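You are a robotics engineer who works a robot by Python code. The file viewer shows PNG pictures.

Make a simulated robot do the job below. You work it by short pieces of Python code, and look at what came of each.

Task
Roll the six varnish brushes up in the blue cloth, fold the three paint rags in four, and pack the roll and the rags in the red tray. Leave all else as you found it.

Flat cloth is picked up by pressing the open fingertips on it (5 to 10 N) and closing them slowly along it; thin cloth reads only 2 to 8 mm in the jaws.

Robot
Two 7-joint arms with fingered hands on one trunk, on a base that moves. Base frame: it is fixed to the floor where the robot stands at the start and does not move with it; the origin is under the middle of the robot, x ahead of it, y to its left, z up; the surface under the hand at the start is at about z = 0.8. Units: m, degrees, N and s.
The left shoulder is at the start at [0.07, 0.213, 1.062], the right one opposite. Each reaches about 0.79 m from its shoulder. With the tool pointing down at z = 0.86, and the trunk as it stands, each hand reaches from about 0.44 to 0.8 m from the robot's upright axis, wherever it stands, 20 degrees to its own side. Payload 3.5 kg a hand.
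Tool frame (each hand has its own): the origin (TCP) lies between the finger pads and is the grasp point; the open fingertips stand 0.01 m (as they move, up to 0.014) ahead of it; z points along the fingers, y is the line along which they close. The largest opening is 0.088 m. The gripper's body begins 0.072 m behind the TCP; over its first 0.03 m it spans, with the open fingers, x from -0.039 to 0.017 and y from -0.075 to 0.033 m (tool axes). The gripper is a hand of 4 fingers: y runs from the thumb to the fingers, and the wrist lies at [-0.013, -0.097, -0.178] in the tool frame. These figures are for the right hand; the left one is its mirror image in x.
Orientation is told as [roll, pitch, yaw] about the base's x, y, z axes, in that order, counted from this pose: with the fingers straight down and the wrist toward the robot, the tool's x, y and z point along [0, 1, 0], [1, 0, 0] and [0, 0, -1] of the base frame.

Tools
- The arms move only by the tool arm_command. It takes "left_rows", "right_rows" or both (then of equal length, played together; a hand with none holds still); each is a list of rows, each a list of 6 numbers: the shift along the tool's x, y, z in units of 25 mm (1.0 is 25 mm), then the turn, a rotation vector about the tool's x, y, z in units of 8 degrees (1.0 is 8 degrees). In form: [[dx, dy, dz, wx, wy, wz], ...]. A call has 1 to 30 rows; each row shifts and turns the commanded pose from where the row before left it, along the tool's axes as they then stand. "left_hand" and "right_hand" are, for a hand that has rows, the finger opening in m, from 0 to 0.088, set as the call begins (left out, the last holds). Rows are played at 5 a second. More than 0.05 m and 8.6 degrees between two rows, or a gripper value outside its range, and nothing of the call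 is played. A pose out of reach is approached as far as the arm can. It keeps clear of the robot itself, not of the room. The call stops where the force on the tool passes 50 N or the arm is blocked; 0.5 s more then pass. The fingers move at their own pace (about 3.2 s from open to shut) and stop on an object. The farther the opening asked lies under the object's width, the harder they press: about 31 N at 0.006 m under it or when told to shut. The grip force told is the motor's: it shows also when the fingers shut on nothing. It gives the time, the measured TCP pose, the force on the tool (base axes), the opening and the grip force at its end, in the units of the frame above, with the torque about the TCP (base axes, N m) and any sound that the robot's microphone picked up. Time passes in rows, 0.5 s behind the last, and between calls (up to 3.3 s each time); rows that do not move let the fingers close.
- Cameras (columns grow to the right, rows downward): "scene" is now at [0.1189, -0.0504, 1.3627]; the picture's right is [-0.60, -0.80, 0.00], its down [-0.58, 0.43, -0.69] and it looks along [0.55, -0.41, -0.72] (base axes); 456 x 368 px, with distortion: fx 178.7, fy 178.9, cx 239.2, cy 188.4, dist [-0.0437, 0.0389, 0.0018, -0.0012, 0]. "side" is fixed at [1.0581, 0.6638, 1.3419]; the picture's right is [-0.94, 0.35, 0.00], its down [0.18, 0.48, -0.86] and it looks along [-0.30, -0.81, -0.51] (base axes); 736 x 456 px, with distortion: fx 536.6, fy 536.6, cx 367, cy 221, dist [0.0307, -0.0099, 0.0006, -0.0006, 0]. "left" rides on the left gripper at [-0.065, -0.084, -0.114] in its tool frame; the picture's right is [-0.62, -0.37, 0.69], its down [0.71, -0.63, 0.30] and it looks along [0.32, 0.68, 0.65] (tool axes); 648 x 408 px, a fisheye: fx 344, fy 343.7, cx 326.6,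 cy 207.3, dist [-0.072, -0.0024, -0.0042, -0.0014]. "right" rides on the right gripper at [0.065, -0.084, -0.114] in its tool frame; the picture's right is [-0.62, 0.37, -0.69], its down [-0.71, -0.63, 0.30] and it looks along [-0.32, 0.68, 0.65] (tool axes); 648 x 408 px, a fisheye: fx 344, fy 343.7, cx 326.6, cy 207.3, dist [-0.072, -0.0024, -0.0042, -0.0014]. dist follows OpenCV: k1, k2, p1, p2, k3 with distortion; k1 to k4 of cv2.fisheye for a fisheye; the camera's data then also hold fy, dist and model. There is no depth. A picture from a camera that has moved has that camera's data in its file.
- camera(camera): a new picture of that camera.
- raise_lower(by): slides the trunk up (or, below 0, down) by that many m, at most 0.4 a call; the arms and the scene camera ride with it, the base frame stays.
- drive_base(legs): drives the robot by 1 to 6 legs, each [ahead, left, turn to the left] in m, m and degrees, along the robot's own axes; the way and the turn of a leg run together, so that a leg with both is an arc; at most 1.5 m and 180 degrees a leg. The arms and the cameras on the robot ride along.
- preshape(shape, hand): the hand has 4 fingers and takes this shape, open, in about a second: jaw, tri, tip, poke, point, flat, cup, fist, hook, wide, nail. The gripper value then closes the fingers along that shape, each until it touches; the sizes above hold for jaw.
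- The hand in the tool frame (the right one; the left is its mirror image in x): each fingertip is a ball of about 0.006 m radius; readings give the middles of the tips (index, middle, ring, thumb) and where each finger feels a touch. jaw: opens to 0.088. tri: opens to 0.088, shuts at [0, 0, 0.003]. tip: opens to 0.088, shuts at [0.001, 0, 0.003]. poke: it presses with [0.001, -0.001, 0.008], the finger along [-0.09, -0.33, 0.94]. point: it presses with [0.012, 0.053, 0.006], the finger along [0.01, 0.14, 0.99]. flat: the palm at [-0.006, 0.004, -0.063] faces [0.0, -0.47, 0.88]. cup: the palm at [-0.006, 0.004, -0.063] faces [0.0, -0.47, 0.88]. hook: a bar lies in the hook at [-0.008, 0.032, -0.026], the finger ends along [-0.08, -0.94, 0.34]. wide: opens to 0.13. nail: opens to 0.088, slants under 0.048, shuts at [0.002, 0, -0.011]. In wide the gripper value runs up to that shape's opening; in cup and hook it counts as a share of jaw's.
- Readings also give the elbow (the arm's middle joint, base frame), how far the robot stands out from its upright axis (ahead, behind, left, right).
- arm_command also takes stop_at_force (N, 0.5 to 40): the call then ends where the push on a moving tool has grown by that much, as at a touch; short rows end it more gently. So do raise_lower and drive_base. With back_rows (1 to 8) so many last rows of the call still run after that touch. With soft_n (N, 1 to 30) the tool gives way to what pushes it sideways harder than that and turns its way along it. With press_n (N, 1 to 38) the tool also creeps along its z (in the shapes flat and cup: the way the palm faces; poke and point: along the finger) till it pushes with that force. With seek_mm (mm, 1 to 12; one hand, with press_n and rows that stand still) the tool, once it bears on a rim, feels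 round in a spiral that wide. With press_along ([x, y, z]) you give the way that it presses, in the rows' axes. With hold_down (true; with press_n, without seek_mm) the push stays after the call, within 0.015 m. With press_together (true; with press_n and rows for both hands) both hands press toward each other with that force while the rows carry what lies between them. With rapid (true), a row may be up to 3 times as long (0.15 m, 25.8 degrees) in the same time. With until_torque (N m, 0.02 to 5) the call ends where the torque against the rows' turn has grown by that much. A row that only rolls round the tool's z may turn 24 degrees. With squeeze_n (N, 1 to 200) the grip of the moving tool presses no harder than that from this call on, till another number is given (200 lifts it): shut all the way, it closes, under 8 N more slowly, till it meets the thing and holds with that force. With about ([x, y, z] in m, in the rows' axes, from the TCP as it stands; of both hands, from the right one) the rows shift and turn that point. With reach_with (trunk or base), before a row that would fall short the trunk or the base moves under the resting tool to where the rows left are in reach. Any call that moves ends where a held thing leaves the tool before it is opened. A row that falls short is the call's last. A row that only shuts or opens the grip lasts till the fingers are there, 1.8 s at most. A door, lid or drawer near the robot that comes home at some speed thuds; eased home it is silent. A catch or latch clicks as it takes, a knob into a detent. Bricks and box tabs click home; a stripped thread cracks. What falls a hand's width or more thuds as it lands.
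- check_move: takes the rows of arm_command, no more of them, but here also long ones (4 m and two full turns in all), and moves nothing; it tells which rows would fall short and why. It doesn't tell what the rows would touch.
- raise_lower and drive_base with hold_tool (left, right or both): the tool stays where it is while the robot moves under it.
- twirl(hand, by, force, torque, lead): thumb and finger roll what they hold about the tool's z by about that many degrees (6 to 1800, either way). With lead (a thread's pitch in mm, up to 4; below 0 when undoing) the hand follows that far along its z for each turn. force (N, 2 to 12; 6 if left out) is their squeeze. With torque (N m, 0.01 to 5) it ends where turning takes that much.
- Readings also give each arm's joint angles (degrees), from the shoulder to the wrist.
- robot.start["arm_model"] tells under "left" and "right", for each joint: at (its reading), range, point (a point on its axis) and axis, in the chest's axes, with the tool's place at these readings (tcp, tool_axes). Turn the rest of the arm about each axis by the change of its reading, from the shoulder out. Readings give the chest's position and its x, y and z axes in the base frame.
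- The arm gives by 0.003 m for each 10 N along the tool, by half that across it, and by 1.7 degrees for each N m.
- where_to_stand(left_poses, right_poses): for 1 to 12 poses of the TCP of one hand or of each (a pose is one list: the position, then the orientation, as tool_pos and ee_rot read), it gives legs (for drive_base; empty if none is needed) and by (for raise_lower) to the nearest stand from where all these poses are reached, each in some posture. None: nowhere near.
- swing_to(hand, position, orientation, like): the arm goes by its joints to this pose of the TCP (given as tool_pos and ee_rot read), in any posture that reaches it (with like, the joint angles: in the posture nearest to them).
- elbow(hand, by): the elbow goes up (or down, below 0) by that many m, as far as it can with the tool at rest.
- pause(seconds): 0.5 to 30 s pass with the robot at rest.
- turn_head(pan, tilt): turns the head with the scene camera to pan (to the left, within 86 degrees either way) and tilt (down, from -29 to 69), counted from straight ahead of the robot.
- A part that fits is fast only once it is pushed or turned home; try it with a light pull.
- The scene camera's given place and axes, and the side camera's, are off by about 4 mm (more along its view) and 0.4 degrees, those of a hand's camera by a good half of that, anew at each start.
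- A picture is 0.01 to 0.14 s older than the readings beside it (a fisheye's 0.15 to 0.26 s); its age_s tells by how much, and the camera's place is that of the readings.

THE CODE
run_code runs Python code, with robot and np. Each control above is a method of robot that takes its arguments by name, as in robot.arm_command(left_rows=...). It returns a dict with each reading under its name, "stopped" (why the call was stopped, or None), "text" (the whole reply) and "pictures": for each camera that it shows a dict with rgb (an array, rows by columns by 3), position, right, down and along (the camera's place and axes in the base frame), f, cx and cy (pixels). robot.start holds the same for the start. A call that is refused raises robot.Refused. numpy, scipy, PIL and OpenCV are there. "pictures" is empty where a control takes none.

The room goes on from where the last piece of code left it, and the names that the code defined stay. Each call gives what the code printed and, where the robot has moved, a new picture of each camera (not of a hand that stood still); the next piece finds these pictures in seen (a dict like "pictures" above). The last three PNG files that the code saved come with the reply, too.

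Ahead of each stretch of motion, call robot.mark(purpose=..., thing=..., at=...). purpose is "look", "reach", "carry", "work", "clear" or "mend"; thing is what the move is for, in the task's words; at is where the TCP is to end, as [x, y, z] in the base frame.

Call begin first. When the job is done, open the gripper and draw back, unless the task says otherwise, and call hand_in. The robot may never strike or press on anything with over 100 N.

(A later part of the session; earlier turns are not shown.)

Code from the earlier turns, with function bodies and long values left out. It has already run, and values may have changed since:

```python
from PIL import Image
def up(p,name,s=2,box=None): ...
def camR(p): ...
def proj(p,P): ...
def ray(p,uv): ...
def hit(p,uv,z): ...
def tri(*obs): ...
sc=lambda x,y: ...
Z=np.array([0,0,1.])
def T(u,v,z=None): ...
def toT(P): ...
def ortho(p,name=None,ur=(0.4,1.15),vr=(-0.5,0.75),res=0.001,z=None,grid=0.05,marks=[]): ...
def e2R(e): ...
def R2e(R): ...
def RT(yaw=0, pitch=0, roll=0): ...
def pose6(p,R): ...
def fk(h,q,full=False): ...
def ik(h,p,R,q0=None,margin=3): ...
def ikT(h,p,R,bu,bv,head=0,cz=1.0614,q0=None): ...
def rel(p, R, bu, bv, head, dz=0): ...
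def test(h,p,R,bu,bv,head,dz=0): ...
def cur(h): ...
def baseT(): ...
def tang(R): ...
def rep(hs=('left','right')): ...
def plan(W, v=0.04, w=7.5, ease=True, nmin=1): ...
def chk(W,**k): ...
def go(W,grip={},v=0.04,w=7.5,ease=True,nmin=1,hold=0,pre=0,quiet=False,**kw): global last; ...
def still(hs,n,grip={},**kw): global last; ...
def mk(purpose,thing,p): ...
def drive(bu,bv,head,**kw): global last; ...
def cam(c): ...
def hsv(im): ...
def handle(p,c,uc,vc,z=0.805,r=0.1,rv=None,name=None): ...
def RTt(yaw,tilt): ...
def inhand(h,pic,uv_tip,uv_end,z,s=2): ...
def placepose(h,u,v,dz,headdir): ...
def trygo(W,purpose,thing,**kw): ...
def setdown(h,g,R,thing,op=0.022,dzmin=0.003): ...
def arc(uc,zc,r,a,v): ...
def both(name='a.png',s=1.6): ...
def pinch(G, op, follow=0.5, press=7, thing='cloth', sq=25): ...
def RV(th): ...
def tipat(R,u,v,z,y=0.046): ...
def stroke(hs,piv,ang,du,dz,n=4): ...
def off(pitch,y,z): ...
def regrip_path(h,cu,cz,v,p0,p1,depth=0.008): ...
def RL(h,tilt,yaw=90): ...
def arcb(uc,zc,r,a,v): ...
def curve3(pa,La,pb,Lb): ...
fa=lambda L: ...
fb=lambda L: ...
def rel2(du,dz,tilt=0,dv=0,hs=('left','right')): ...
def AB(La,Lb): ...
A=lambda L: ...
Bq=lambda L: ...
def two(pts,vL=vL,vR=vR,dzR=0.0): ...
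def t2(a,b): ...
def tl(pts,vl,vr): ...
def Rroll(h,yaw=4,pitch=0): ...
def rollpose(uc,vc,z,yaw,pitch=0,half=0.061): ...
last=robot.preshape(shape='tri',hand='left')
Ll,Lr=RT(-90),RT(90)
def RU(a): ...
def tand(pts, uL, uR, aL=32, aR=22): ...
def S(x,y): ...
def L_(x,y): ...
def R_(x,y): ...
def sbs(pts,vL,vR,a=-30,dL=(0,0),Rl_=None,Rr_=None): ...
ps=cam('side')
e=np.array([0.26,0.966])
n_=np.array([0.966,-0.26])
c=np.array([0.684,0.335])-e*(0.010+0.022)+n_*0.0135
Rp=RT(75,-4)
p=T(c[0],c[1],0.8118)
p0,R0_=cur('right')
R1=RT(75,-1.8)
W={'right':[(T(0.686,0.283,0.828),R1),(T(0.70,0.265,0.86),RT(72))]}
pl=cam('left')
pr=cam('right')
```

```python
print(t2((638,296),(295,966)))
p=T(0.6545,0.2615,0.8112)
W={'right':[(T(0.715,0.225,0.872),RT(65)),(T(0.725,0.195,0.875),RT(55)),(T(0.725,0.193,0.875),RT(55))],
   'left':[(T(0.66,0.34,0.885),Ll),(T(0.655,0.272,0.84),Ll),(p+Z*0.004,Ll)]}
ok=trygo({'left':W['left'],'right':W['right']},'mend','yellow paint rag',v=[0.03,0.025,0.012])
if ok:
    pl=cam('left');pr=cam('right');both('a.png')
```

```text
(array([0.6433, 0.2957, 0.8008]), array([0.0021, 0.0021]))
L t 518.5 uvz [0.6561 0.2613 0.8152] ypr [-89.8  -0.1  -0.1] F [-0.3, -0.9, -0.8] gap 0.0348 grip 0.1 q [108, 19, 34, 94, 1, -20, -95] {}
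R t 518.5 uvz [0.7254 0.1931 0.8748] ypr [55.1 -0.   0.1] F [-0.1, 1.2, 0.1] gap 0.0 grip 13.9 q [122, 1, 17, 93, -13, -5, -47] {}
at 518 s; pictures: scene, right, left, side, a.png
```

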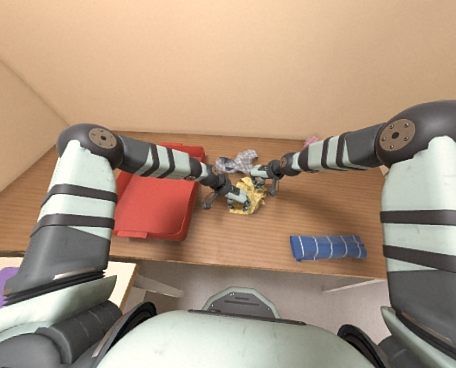

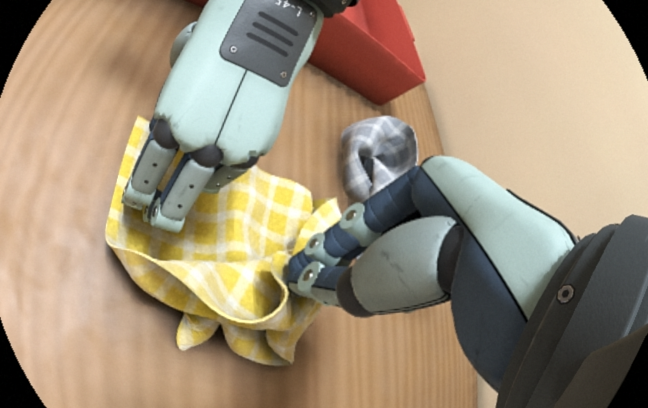

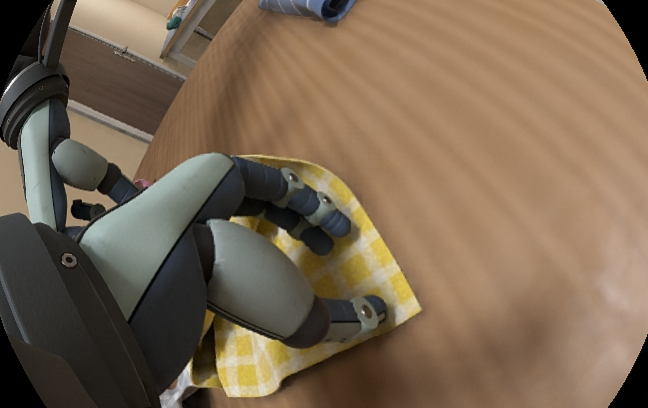

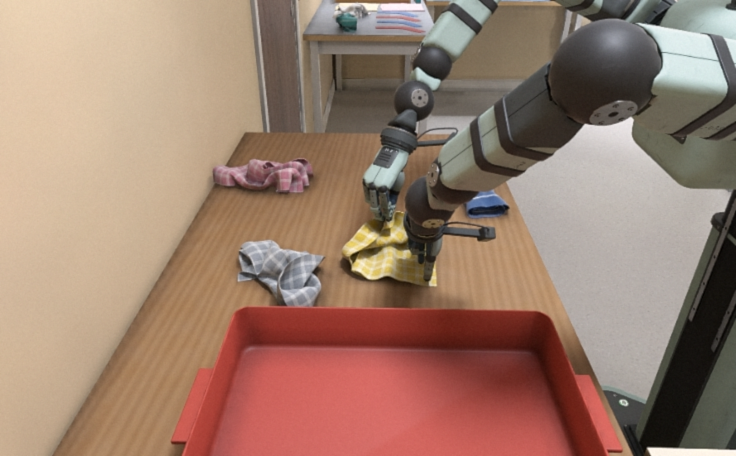

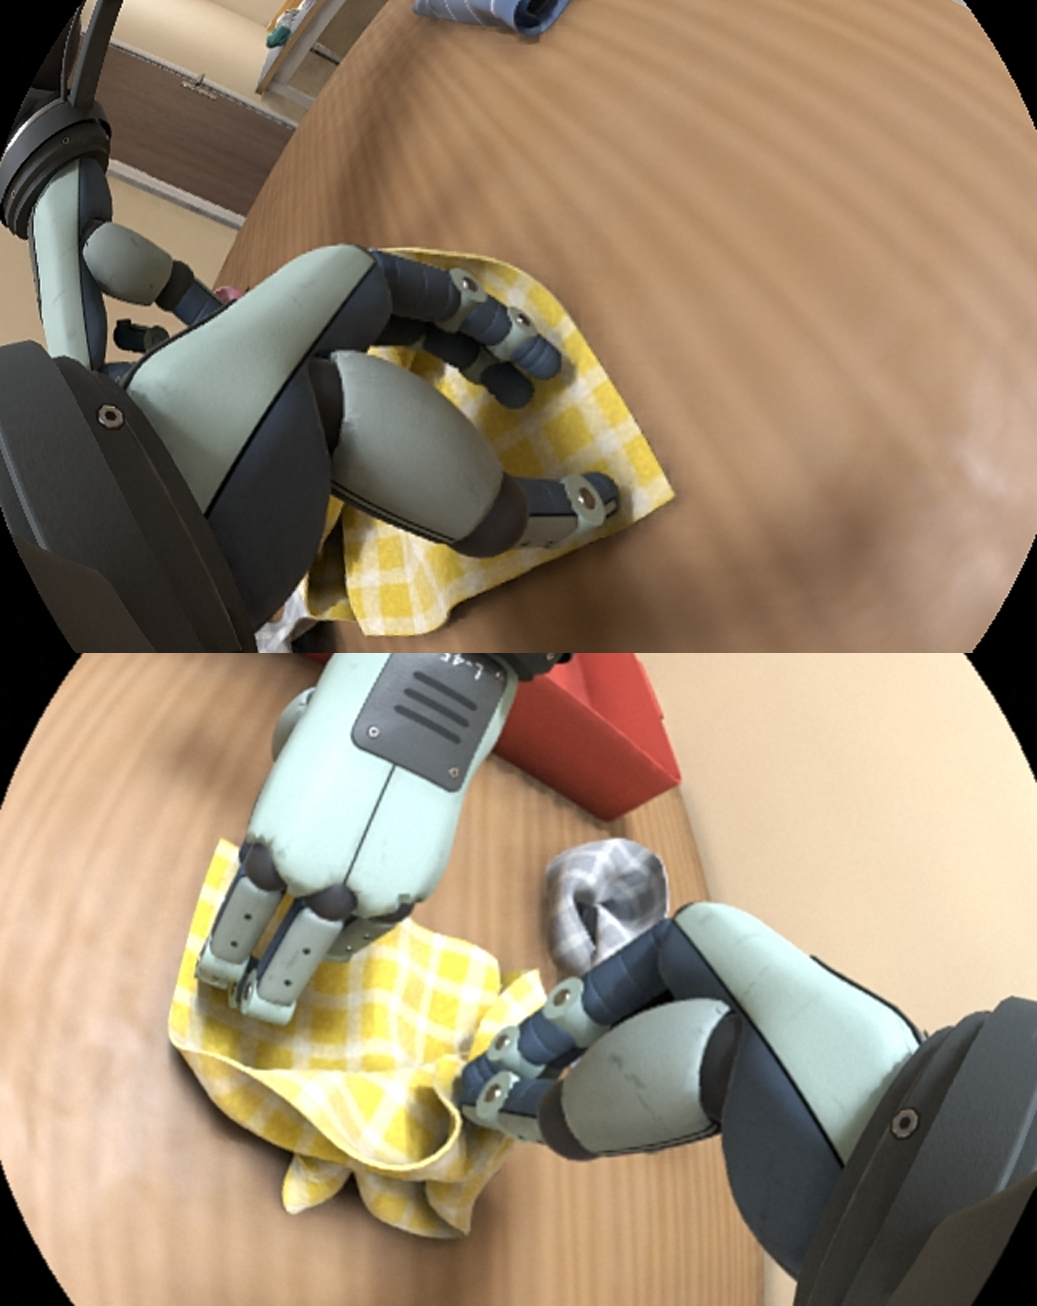

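```python
p=T(0.6545,0.2615,0.8112)
mk('mend','yellow paint rag',p)
pinch({'left':(p,Ll)},0.034,follow=0.42,press=6,sq=14)
W={'left':[(T(0.652,0.245,0.835),Ll),(T(0.62,0.25,0.90),RT(-65))],'right':[(T(0.728,0.196,0.88),RT(52)),(T(0.755,0.225,0.915),RT(40))]}
ok=trygo(W,'mend','yellow paint rag',v=[0.01,0.02])
pl=cam('left');pr=cam('right');both('a.png')
```

```text
L t 520.1 uvz [0.6549 0.261  0.8082] ypr [-90.4  -0.    0.4] F [-1.5, 0.5, 7.6] gap 0.0356 grip 0.0 q [106, 19, 35, 94, 2, -20, -97] {}
L t 522.6 uvz [0.6549 0.244  0.8094] ypr [-90.3  -0.1   0.5] F [-0.2, -0.5, 6.1] gap 0.0 grip 14.0 q [106, 17, 36, 93, 2, -19, -95] {}
left [[-0.0057, 0.001, 0.0018], [0.0068, 0.0008, 0.0034], [0.021, -0.0059, -0.0492], [-0.0003, -0.0108, 0.0046]]
L t 525.2 uvz [0.6191 0.2504 0.8975] ypr [-65.    0.2  -0.3] F [-0.9, -0.7, -1.1] gap 0.0 grip 14.1 q [122, 25, 40, 119, 12, 3, -67] {}
R t 525.2 uvz [0.7552 0.2257 0.9149] ypr [39.8 -0.2 -0. ] F [-0.7, 1.1, 0.3] gap 0.0 grip 13.6 q [126, -4, 23, 89, -1, -5, -28] {}
at 525 s; pictures: scene, right, left, side, a.png
```

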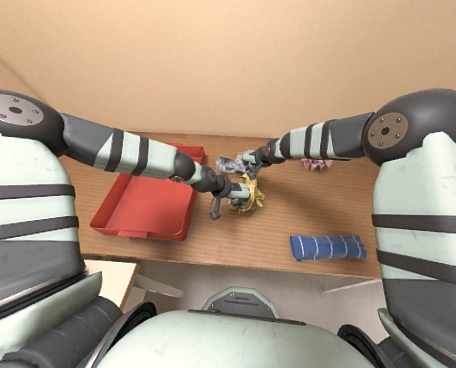

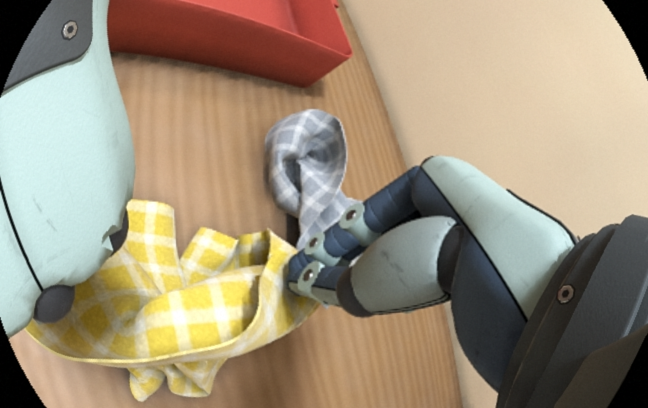

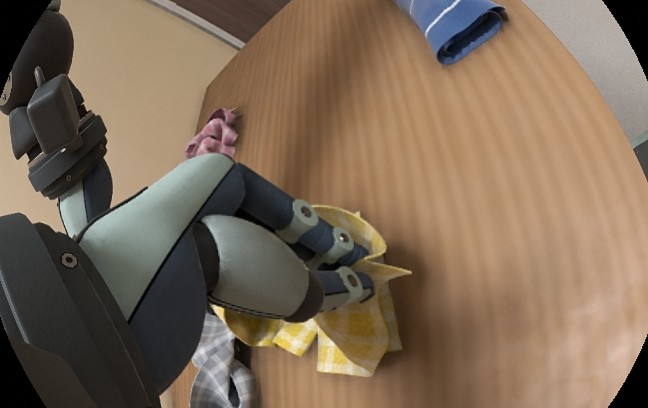

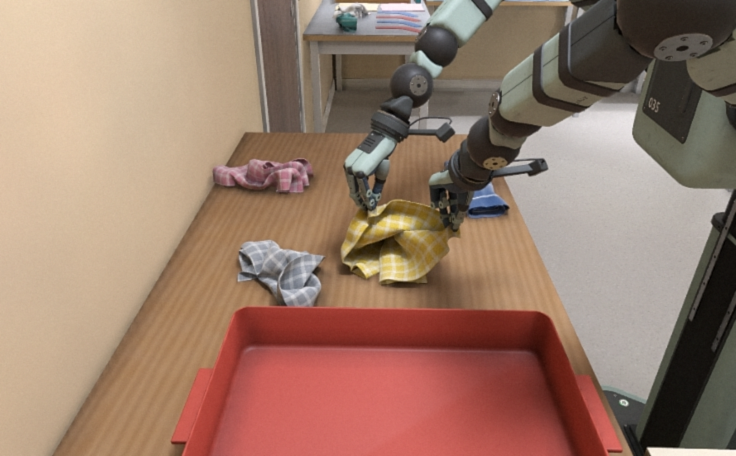

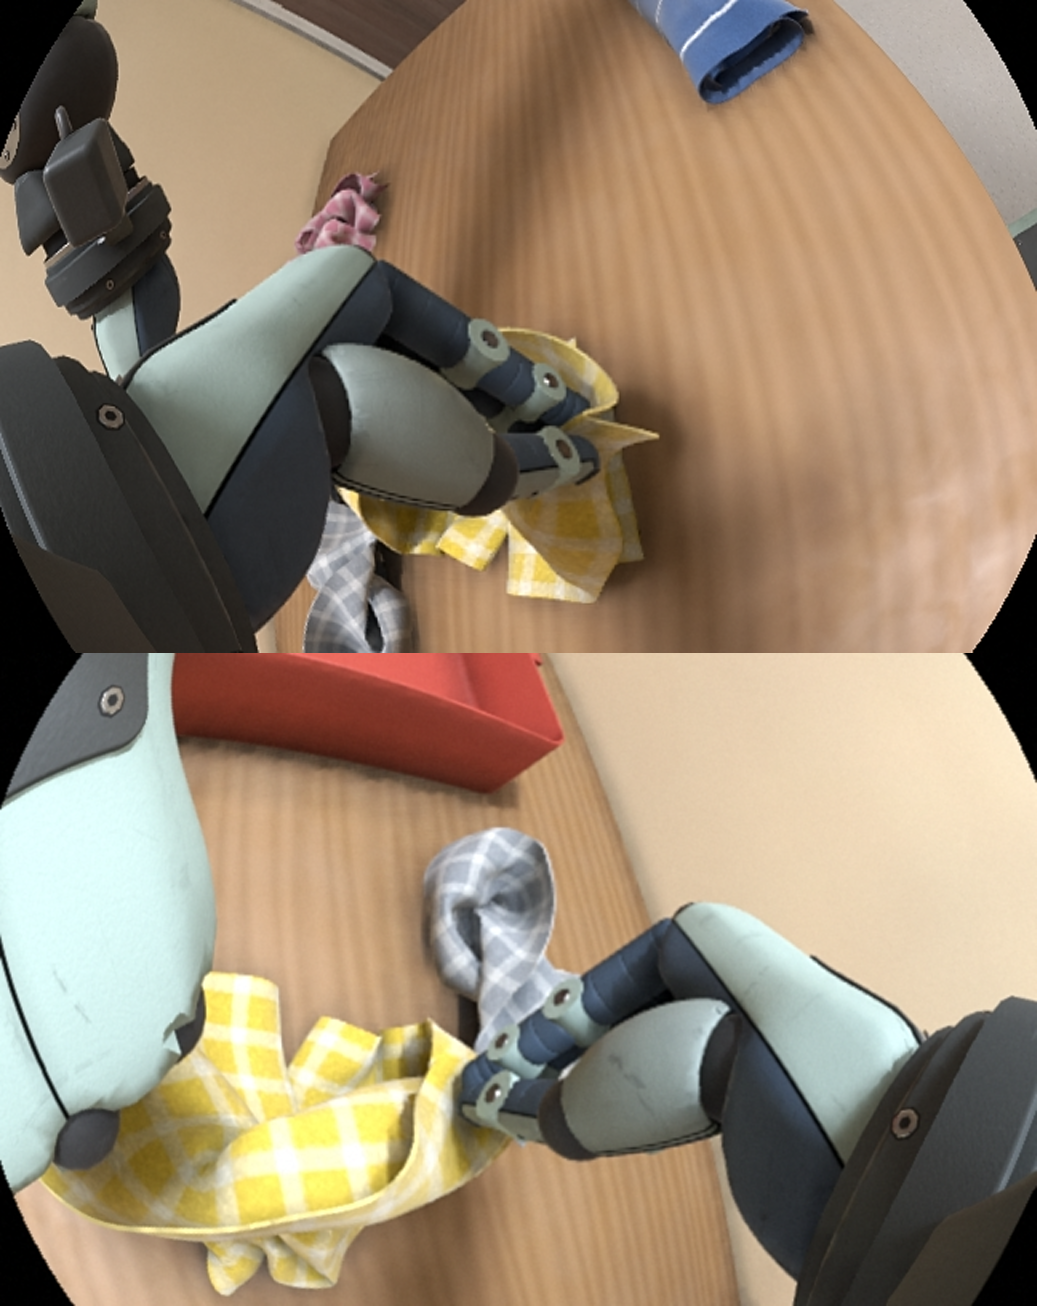

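```python
W={'left':[(T(0.595,0.275,0.99),RT(-40)),(T(0.585,0.30,1.095),RT(-22))],'right':[(T(0.76,0.26,0.995),RT(25)),(T(0.76,0.30,1.095),RT(12))]}
ok=trygo(W,'mend','yellow paint rag',v=0.028)
pl=cam('left');pr=cam('right');both('a.png');up(cam('side'),'b.png',3,(290,40,560,320))
```

```text
L t 528.0 uvz [0.585  0.3003 1.0954] ypr [-21.7  -0.2   0.1] F [-0.2, -0.7, -0.9] gap 0.0 grip 13.9 q [159, 31, 57, 133, 48, -10, -8] {}
R t 528.0 uvz [0.7596 0.3001 1.0953] ypr [12.   0.1  0.1] F [-1.0, 0.8, 0.1] gap 0.0 grip 14.6 q [136, -11, 52, 70, 47, -23, -12] {}
at 530 s; pictures: scene, right, left, side, a.png, b.png
```

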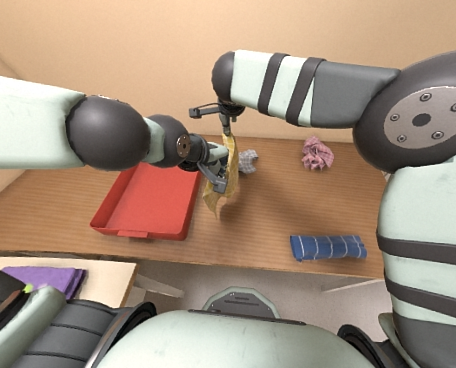

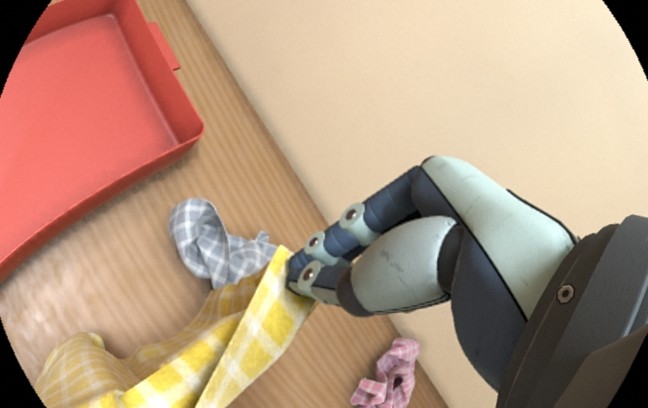

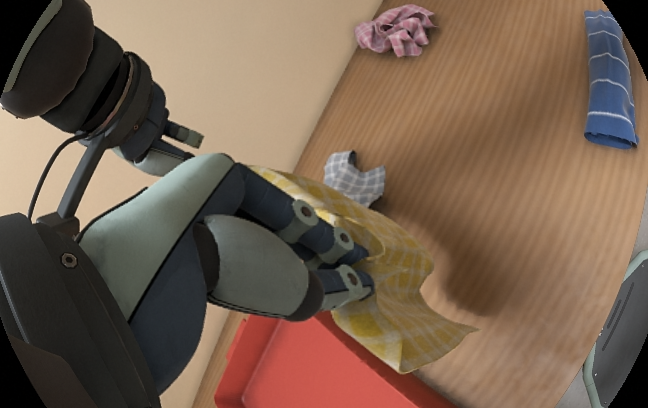

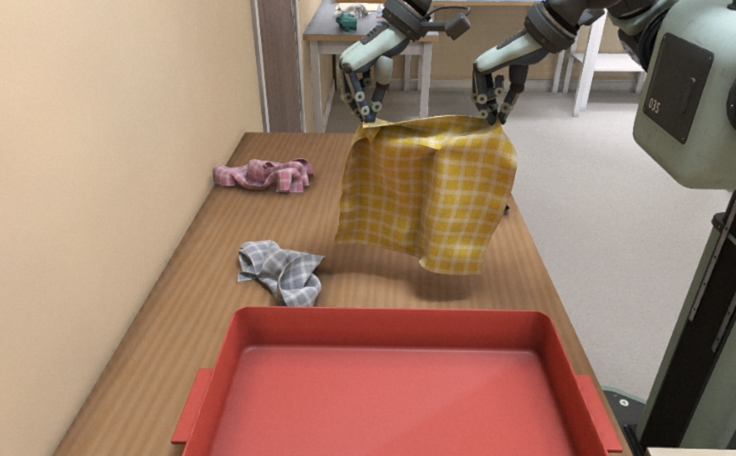

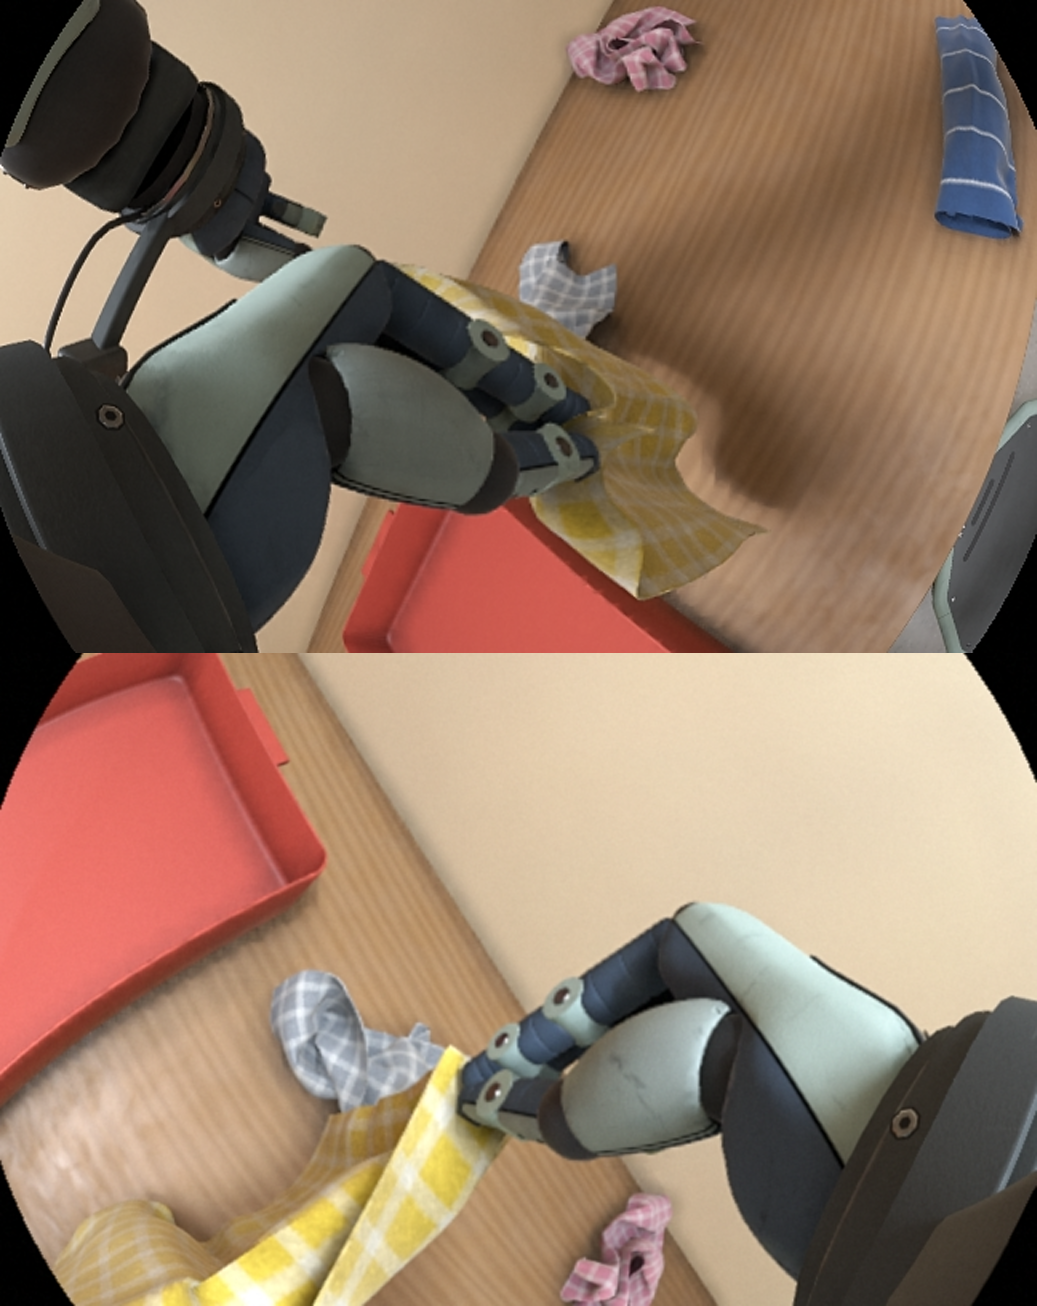

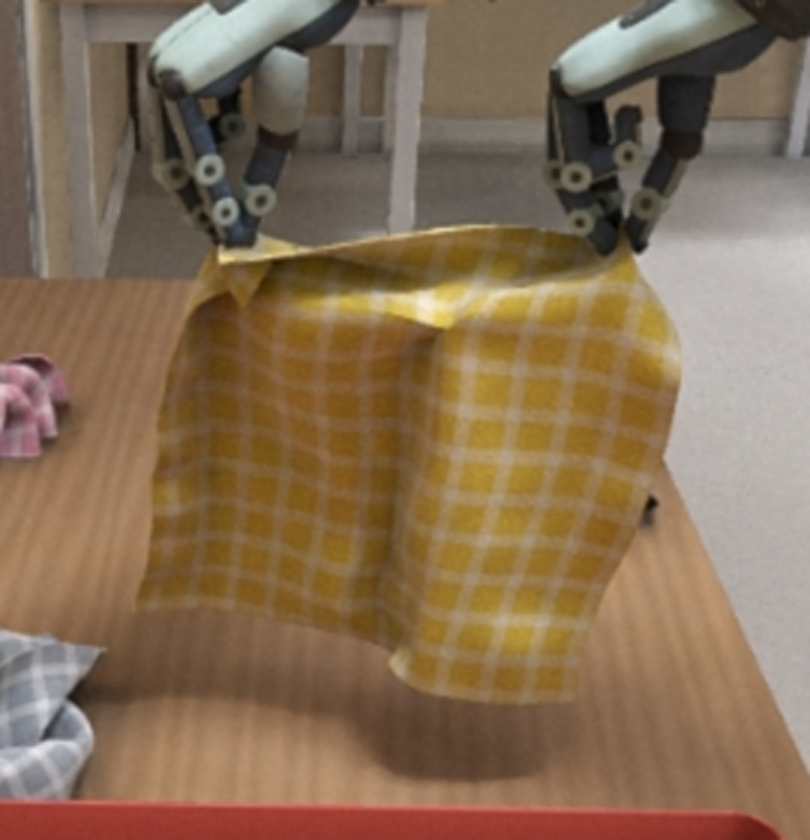

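```python
pts=[(0.355,1.092,0),(0.338,1.055,0.12),(0.285,0.99,0.35),(0.215,0.92,0.62),(0.15,0.86,0.85),(0.098,0.824,1)]
W={'left':[(T(0.577,v,z),RU(12*s)@RT(-22+12*s)) for v,z,s in pts],'right':[(T(0.757,v,z),RU(60*s)@RT(12-8*s)) for v,z,s in pts]}
ok=trygo(W,'mend','yellow paint rag',v=0.022)
pl=cam('left');pr=cam('right');both('a.png');up(cam('side'),'b.png',4,(310,150,540,330))
```

```text
NOT MOVED: left hand would fall short: row 18, 20 (row 18: the arm would meet the robot's body; short by 0.008 m and 0.0 degrees; another posture of the arm reaches the last pose; with reach_with the robot looks for a place from which the rows are in reach)
right hand would fall short: row 3 (row 3: the arm would meet the robot's body; short by 0.01 m and 0.0 degrees; another posture of the arm reaches the last pose; with reach_with the robot looks for a place from which the rows are in reach)
left fingertips at the last pose, as now bent (base frame): [[0.57, -0.126, 0.82], [0.576, -0.114, 0.821], [0.577, -0.111, 0.882], [0.564, -0.115, 0.82]]
right fingertips at the last pose, as now bent (base frame): [[0.741, -0.182, 0.827], [0.742, -0.186, 0.816], [0.717, -0.24, 0.833], [0.735, -0.181, 0.823]]
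at 531 s; pictures: scene, side, a.png, b.png
```

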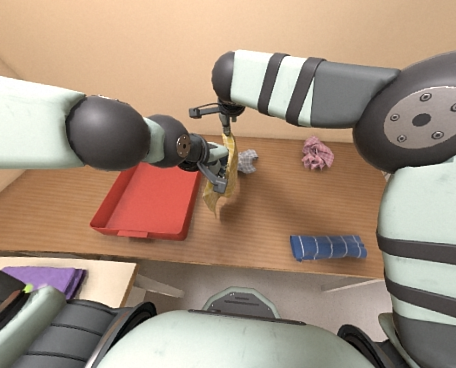

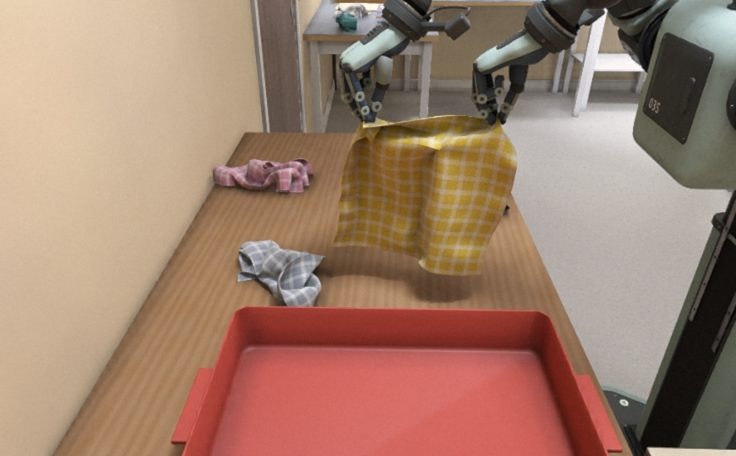

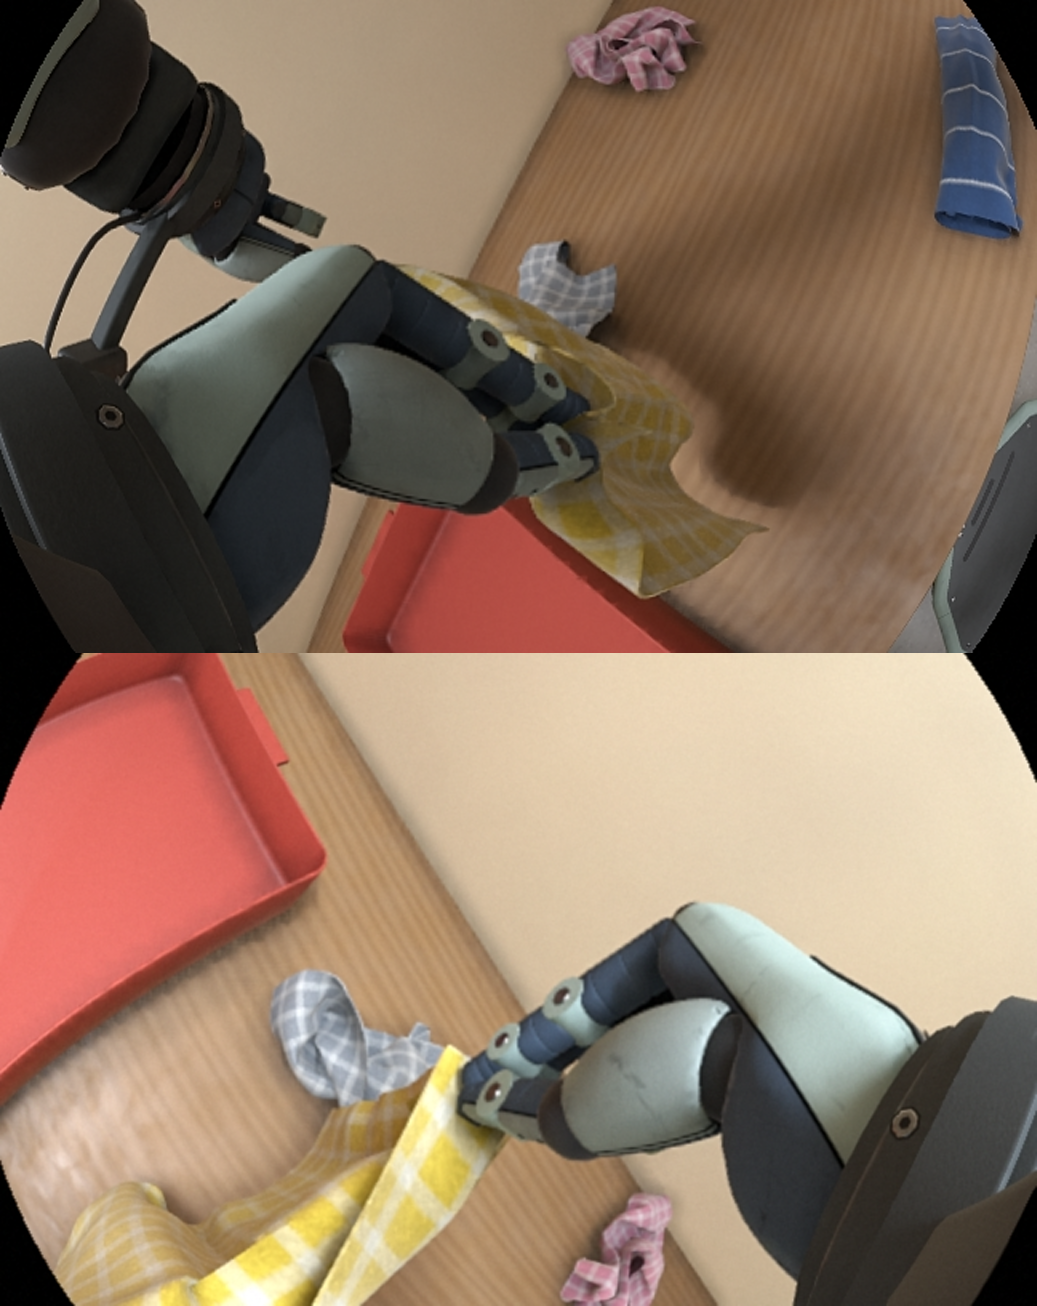

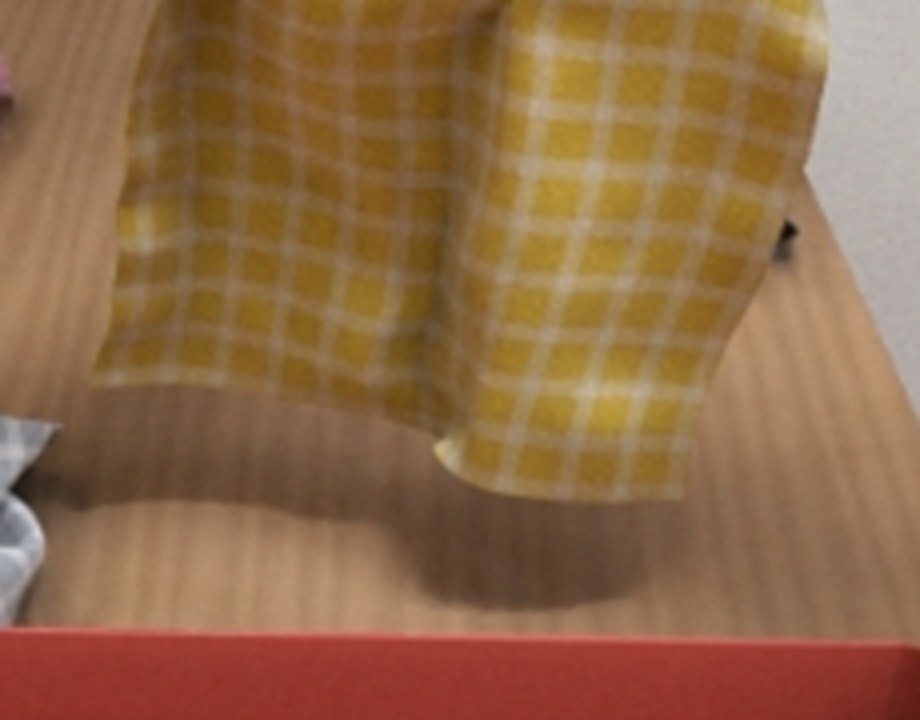

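```python
def txt(W,**k):
    rows=plan(W,k.get('v',0.04),k.get('w',7.5));r=robot.check_move(**{h+'_rows':x[:30] for h,x in rows.items()})
    return str(len(list(rows.values())[0]))+' rows: '+' | '.join(l for l in r['text'].split('\n') if 'fingertips' not in l)
for v0,yl,rl,uL in [(0.345,-35,0,0.585),(0.335,-35,0,0.585),(0.345,-25,0,0.59),(0.355,-45,5,0.585)]:
    pts=[(v0-0.005,1.088,0.12),(v0-0.012,1.05,0.25),(0.283,0.99,0.42),(0.215,0.92,0.65),(0.15,0.86,0.85),(0.098,0.824,1)]
    W={'left':[(T(uL,v,z),RU(rl*s)@RT(-22+(yl+22)*s)) for v,z,s in pts],'right':[(T(uL+0.18,v,z),RU(60*s)@RT(12-8*s)) for v,z,s in pts]}
    print(v0,yl,rl,txt(W,v=0.022))
```

```text
0.345 -35 0 19 rows: every row is in reach
0.335 -35 0 18 rows: every row is in reach
0.345 -25 0 19 rows: every row is in reach
0.355 -45 5 20 rows: every row is in reach
at 531 s; pictures: scene, side
```

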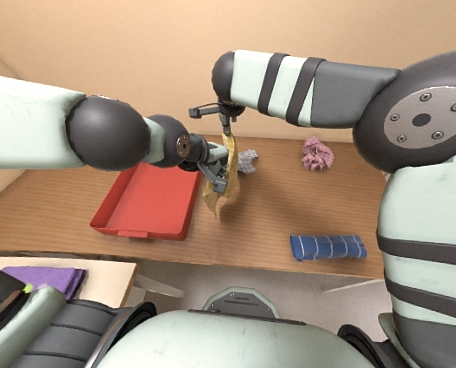

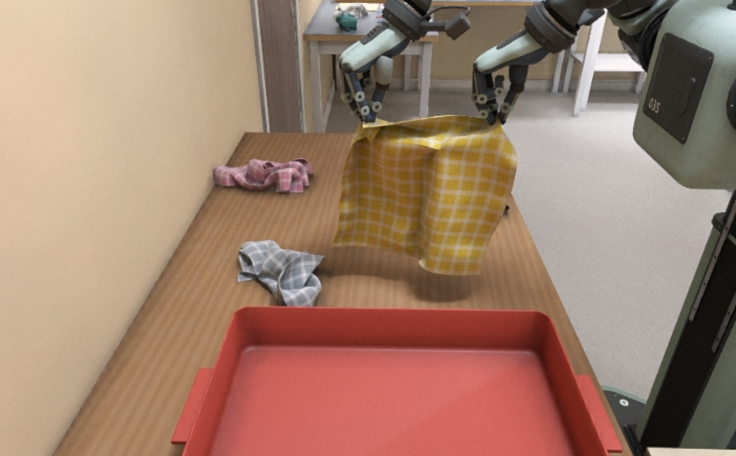

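```python
v0=0.365;yl=-28;uL=0.583
pts=[(v0-0.008,1.088,0.15),(v0-0.014,1.05,0.28),(0.29,0.99,0.45),(0.218,0.92,0.67),(0.15,0.86,0.86),(0.098,0.824,1)]
W={'left':[(T(uL,v,z),RT(-22+(yl+22)*s)) for v,z,s in pts],'right':[(T(uL+0.181,v,z),RU(60*s)@RT(12-8*s)) for v,z,s in pts]}
ok=trygo(W,'mend','yellow paint rag',v=0.022)
pl=cam('left');pr=cam('right');both('a.png');up(cam('side'),'b.png',4,(310,150,540,330))
```

```text
L t 535.7 uvz [0.5821 0.0958 0.8238] ypr [-28.3  -0.1  -0.1] F [0.5, -0.8, -0.8] gap 0.0 grip 14.0 q [107, -15, 56, 104, 49, 29, -1] {}
R t 535.7 uvz [0.7639 0.0962 0.8247] ypr [ 2.2  3.7 59.9] F [-1.2, 2.0, 1.6] gap 0.0 grip 13.9 q [82, 41, 46, 78, -29, -10, -23] {}
at 536 s; pictures: scene, right, left, side, a.png, b.png
```

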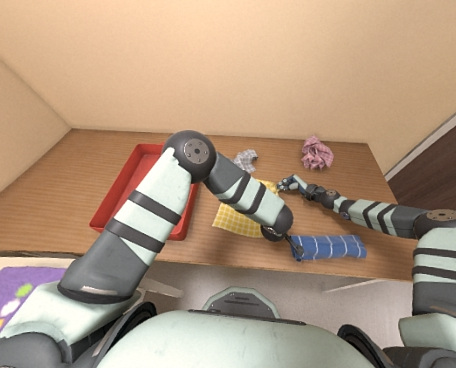

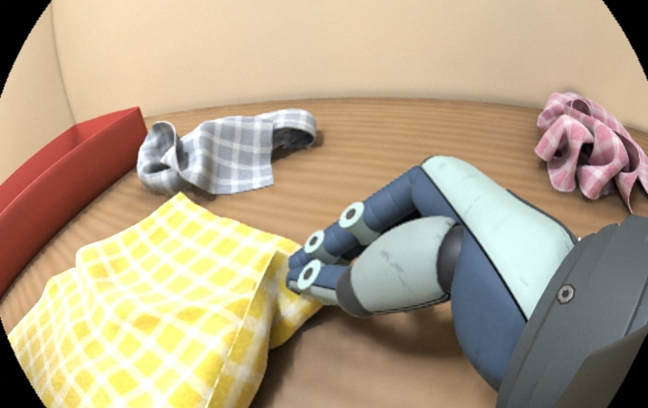

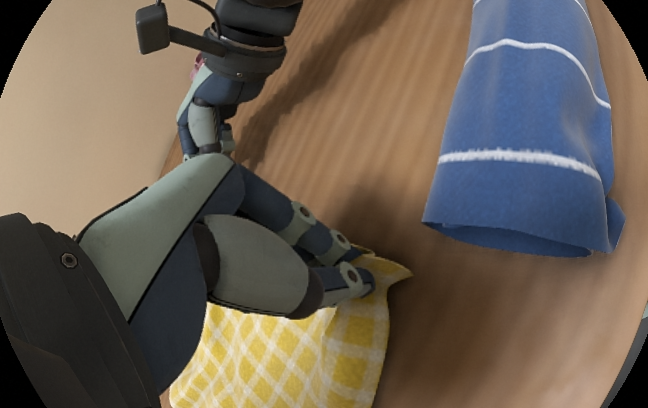

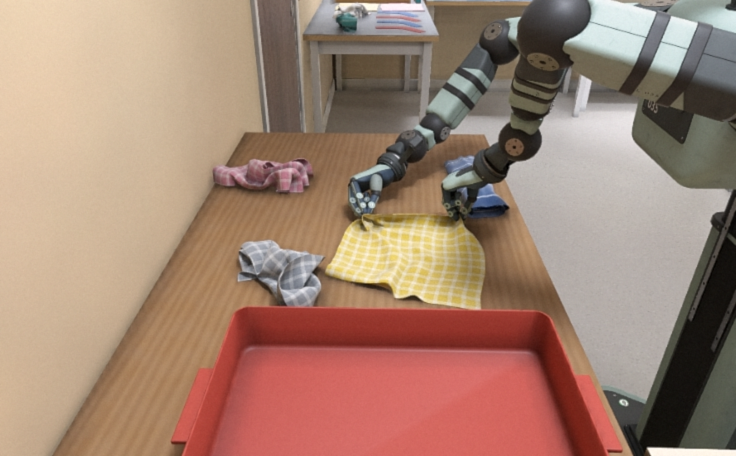

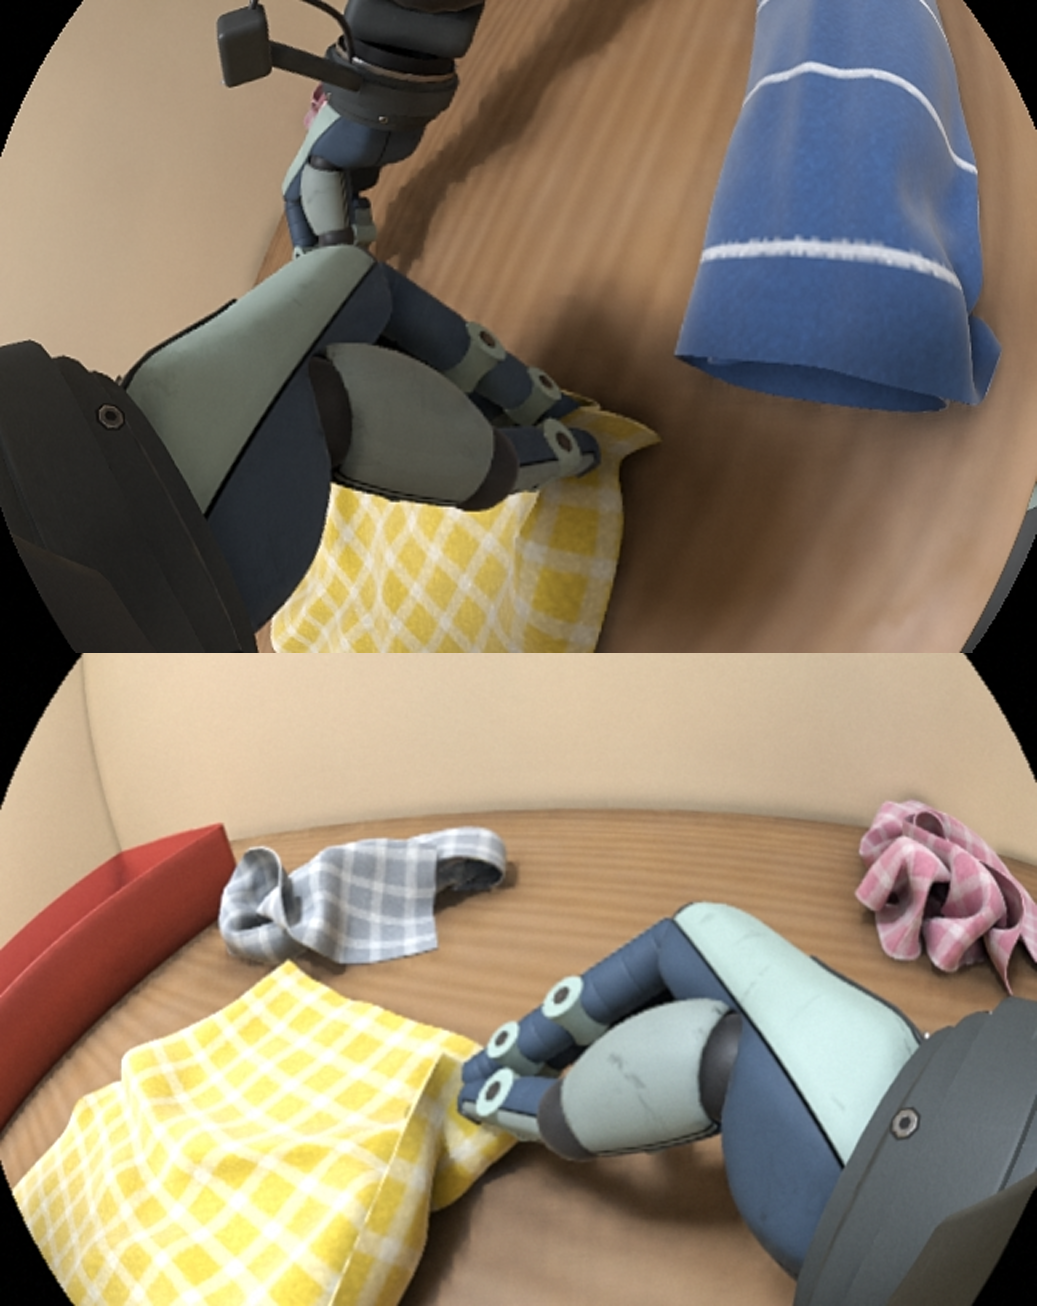

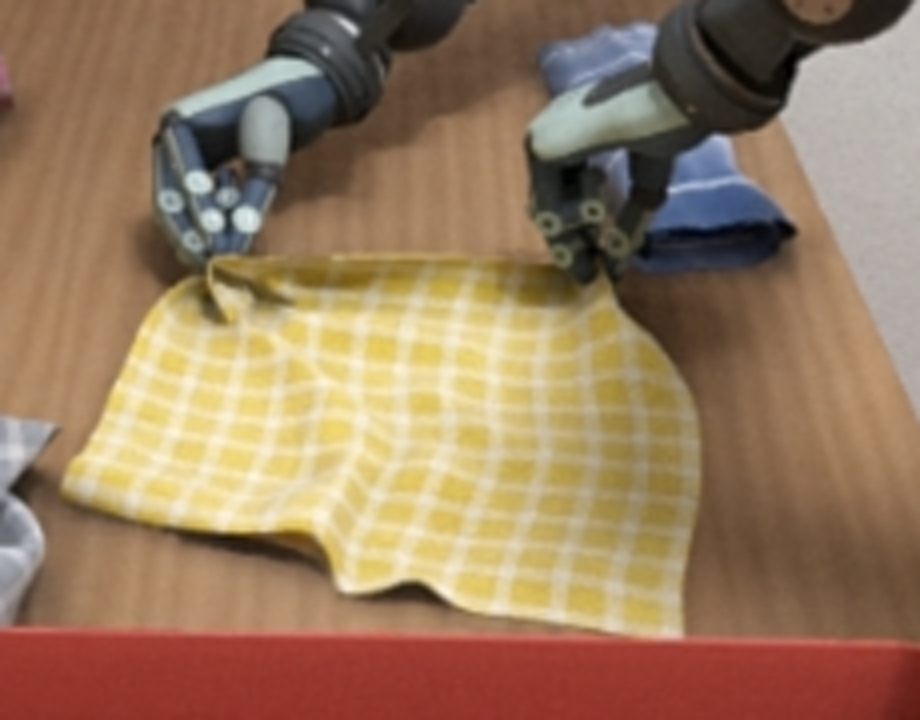

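```python
pts=[(0.15,0.885,0.2),(0.25,0.99,0.5),(0.33,1.075,0.8),(0.375,1.10,1)]
W={'left':[(T(0.58,v,z),RT(-28+6*s)) for v,z,s in pts],'right':[(T(0.76,v+0.02*s,z),RU(60-10*s)@RT(4+4*s)) for v,z,s in pts]}
ok=trygo(W,'mend','yellow paint rag',v=0.032)
pl=cam('left');pr=cam('right');both('a.png');ps=cam('side');up(ps,'b.png',3,(290,40,560,330));pc=cam('scene');up(pc,'c.png',4,(130,60,330,260))
```

```text
L t 538.8 uvz [0.5779 0.378  1.0995] ypr [-22.1   0.4  -0.2] F [0.8, -1.0, -1.0] gap 0.0 grip 14.0 q [155, 52, 65, 137, 63, -12, -22] {}
R t 538.8 uvz [0.7607 0.3985 1.0998] ypr [ 5.   5.8 49.7] F [-1.4, 2.0, -0.1] gap 0.0 grip 14.0 q [119, 5, 64, 84, 18, 7, 9] {}
at 541 s; pictures: scene, right, left, side, a.png, b.png, c.png
```

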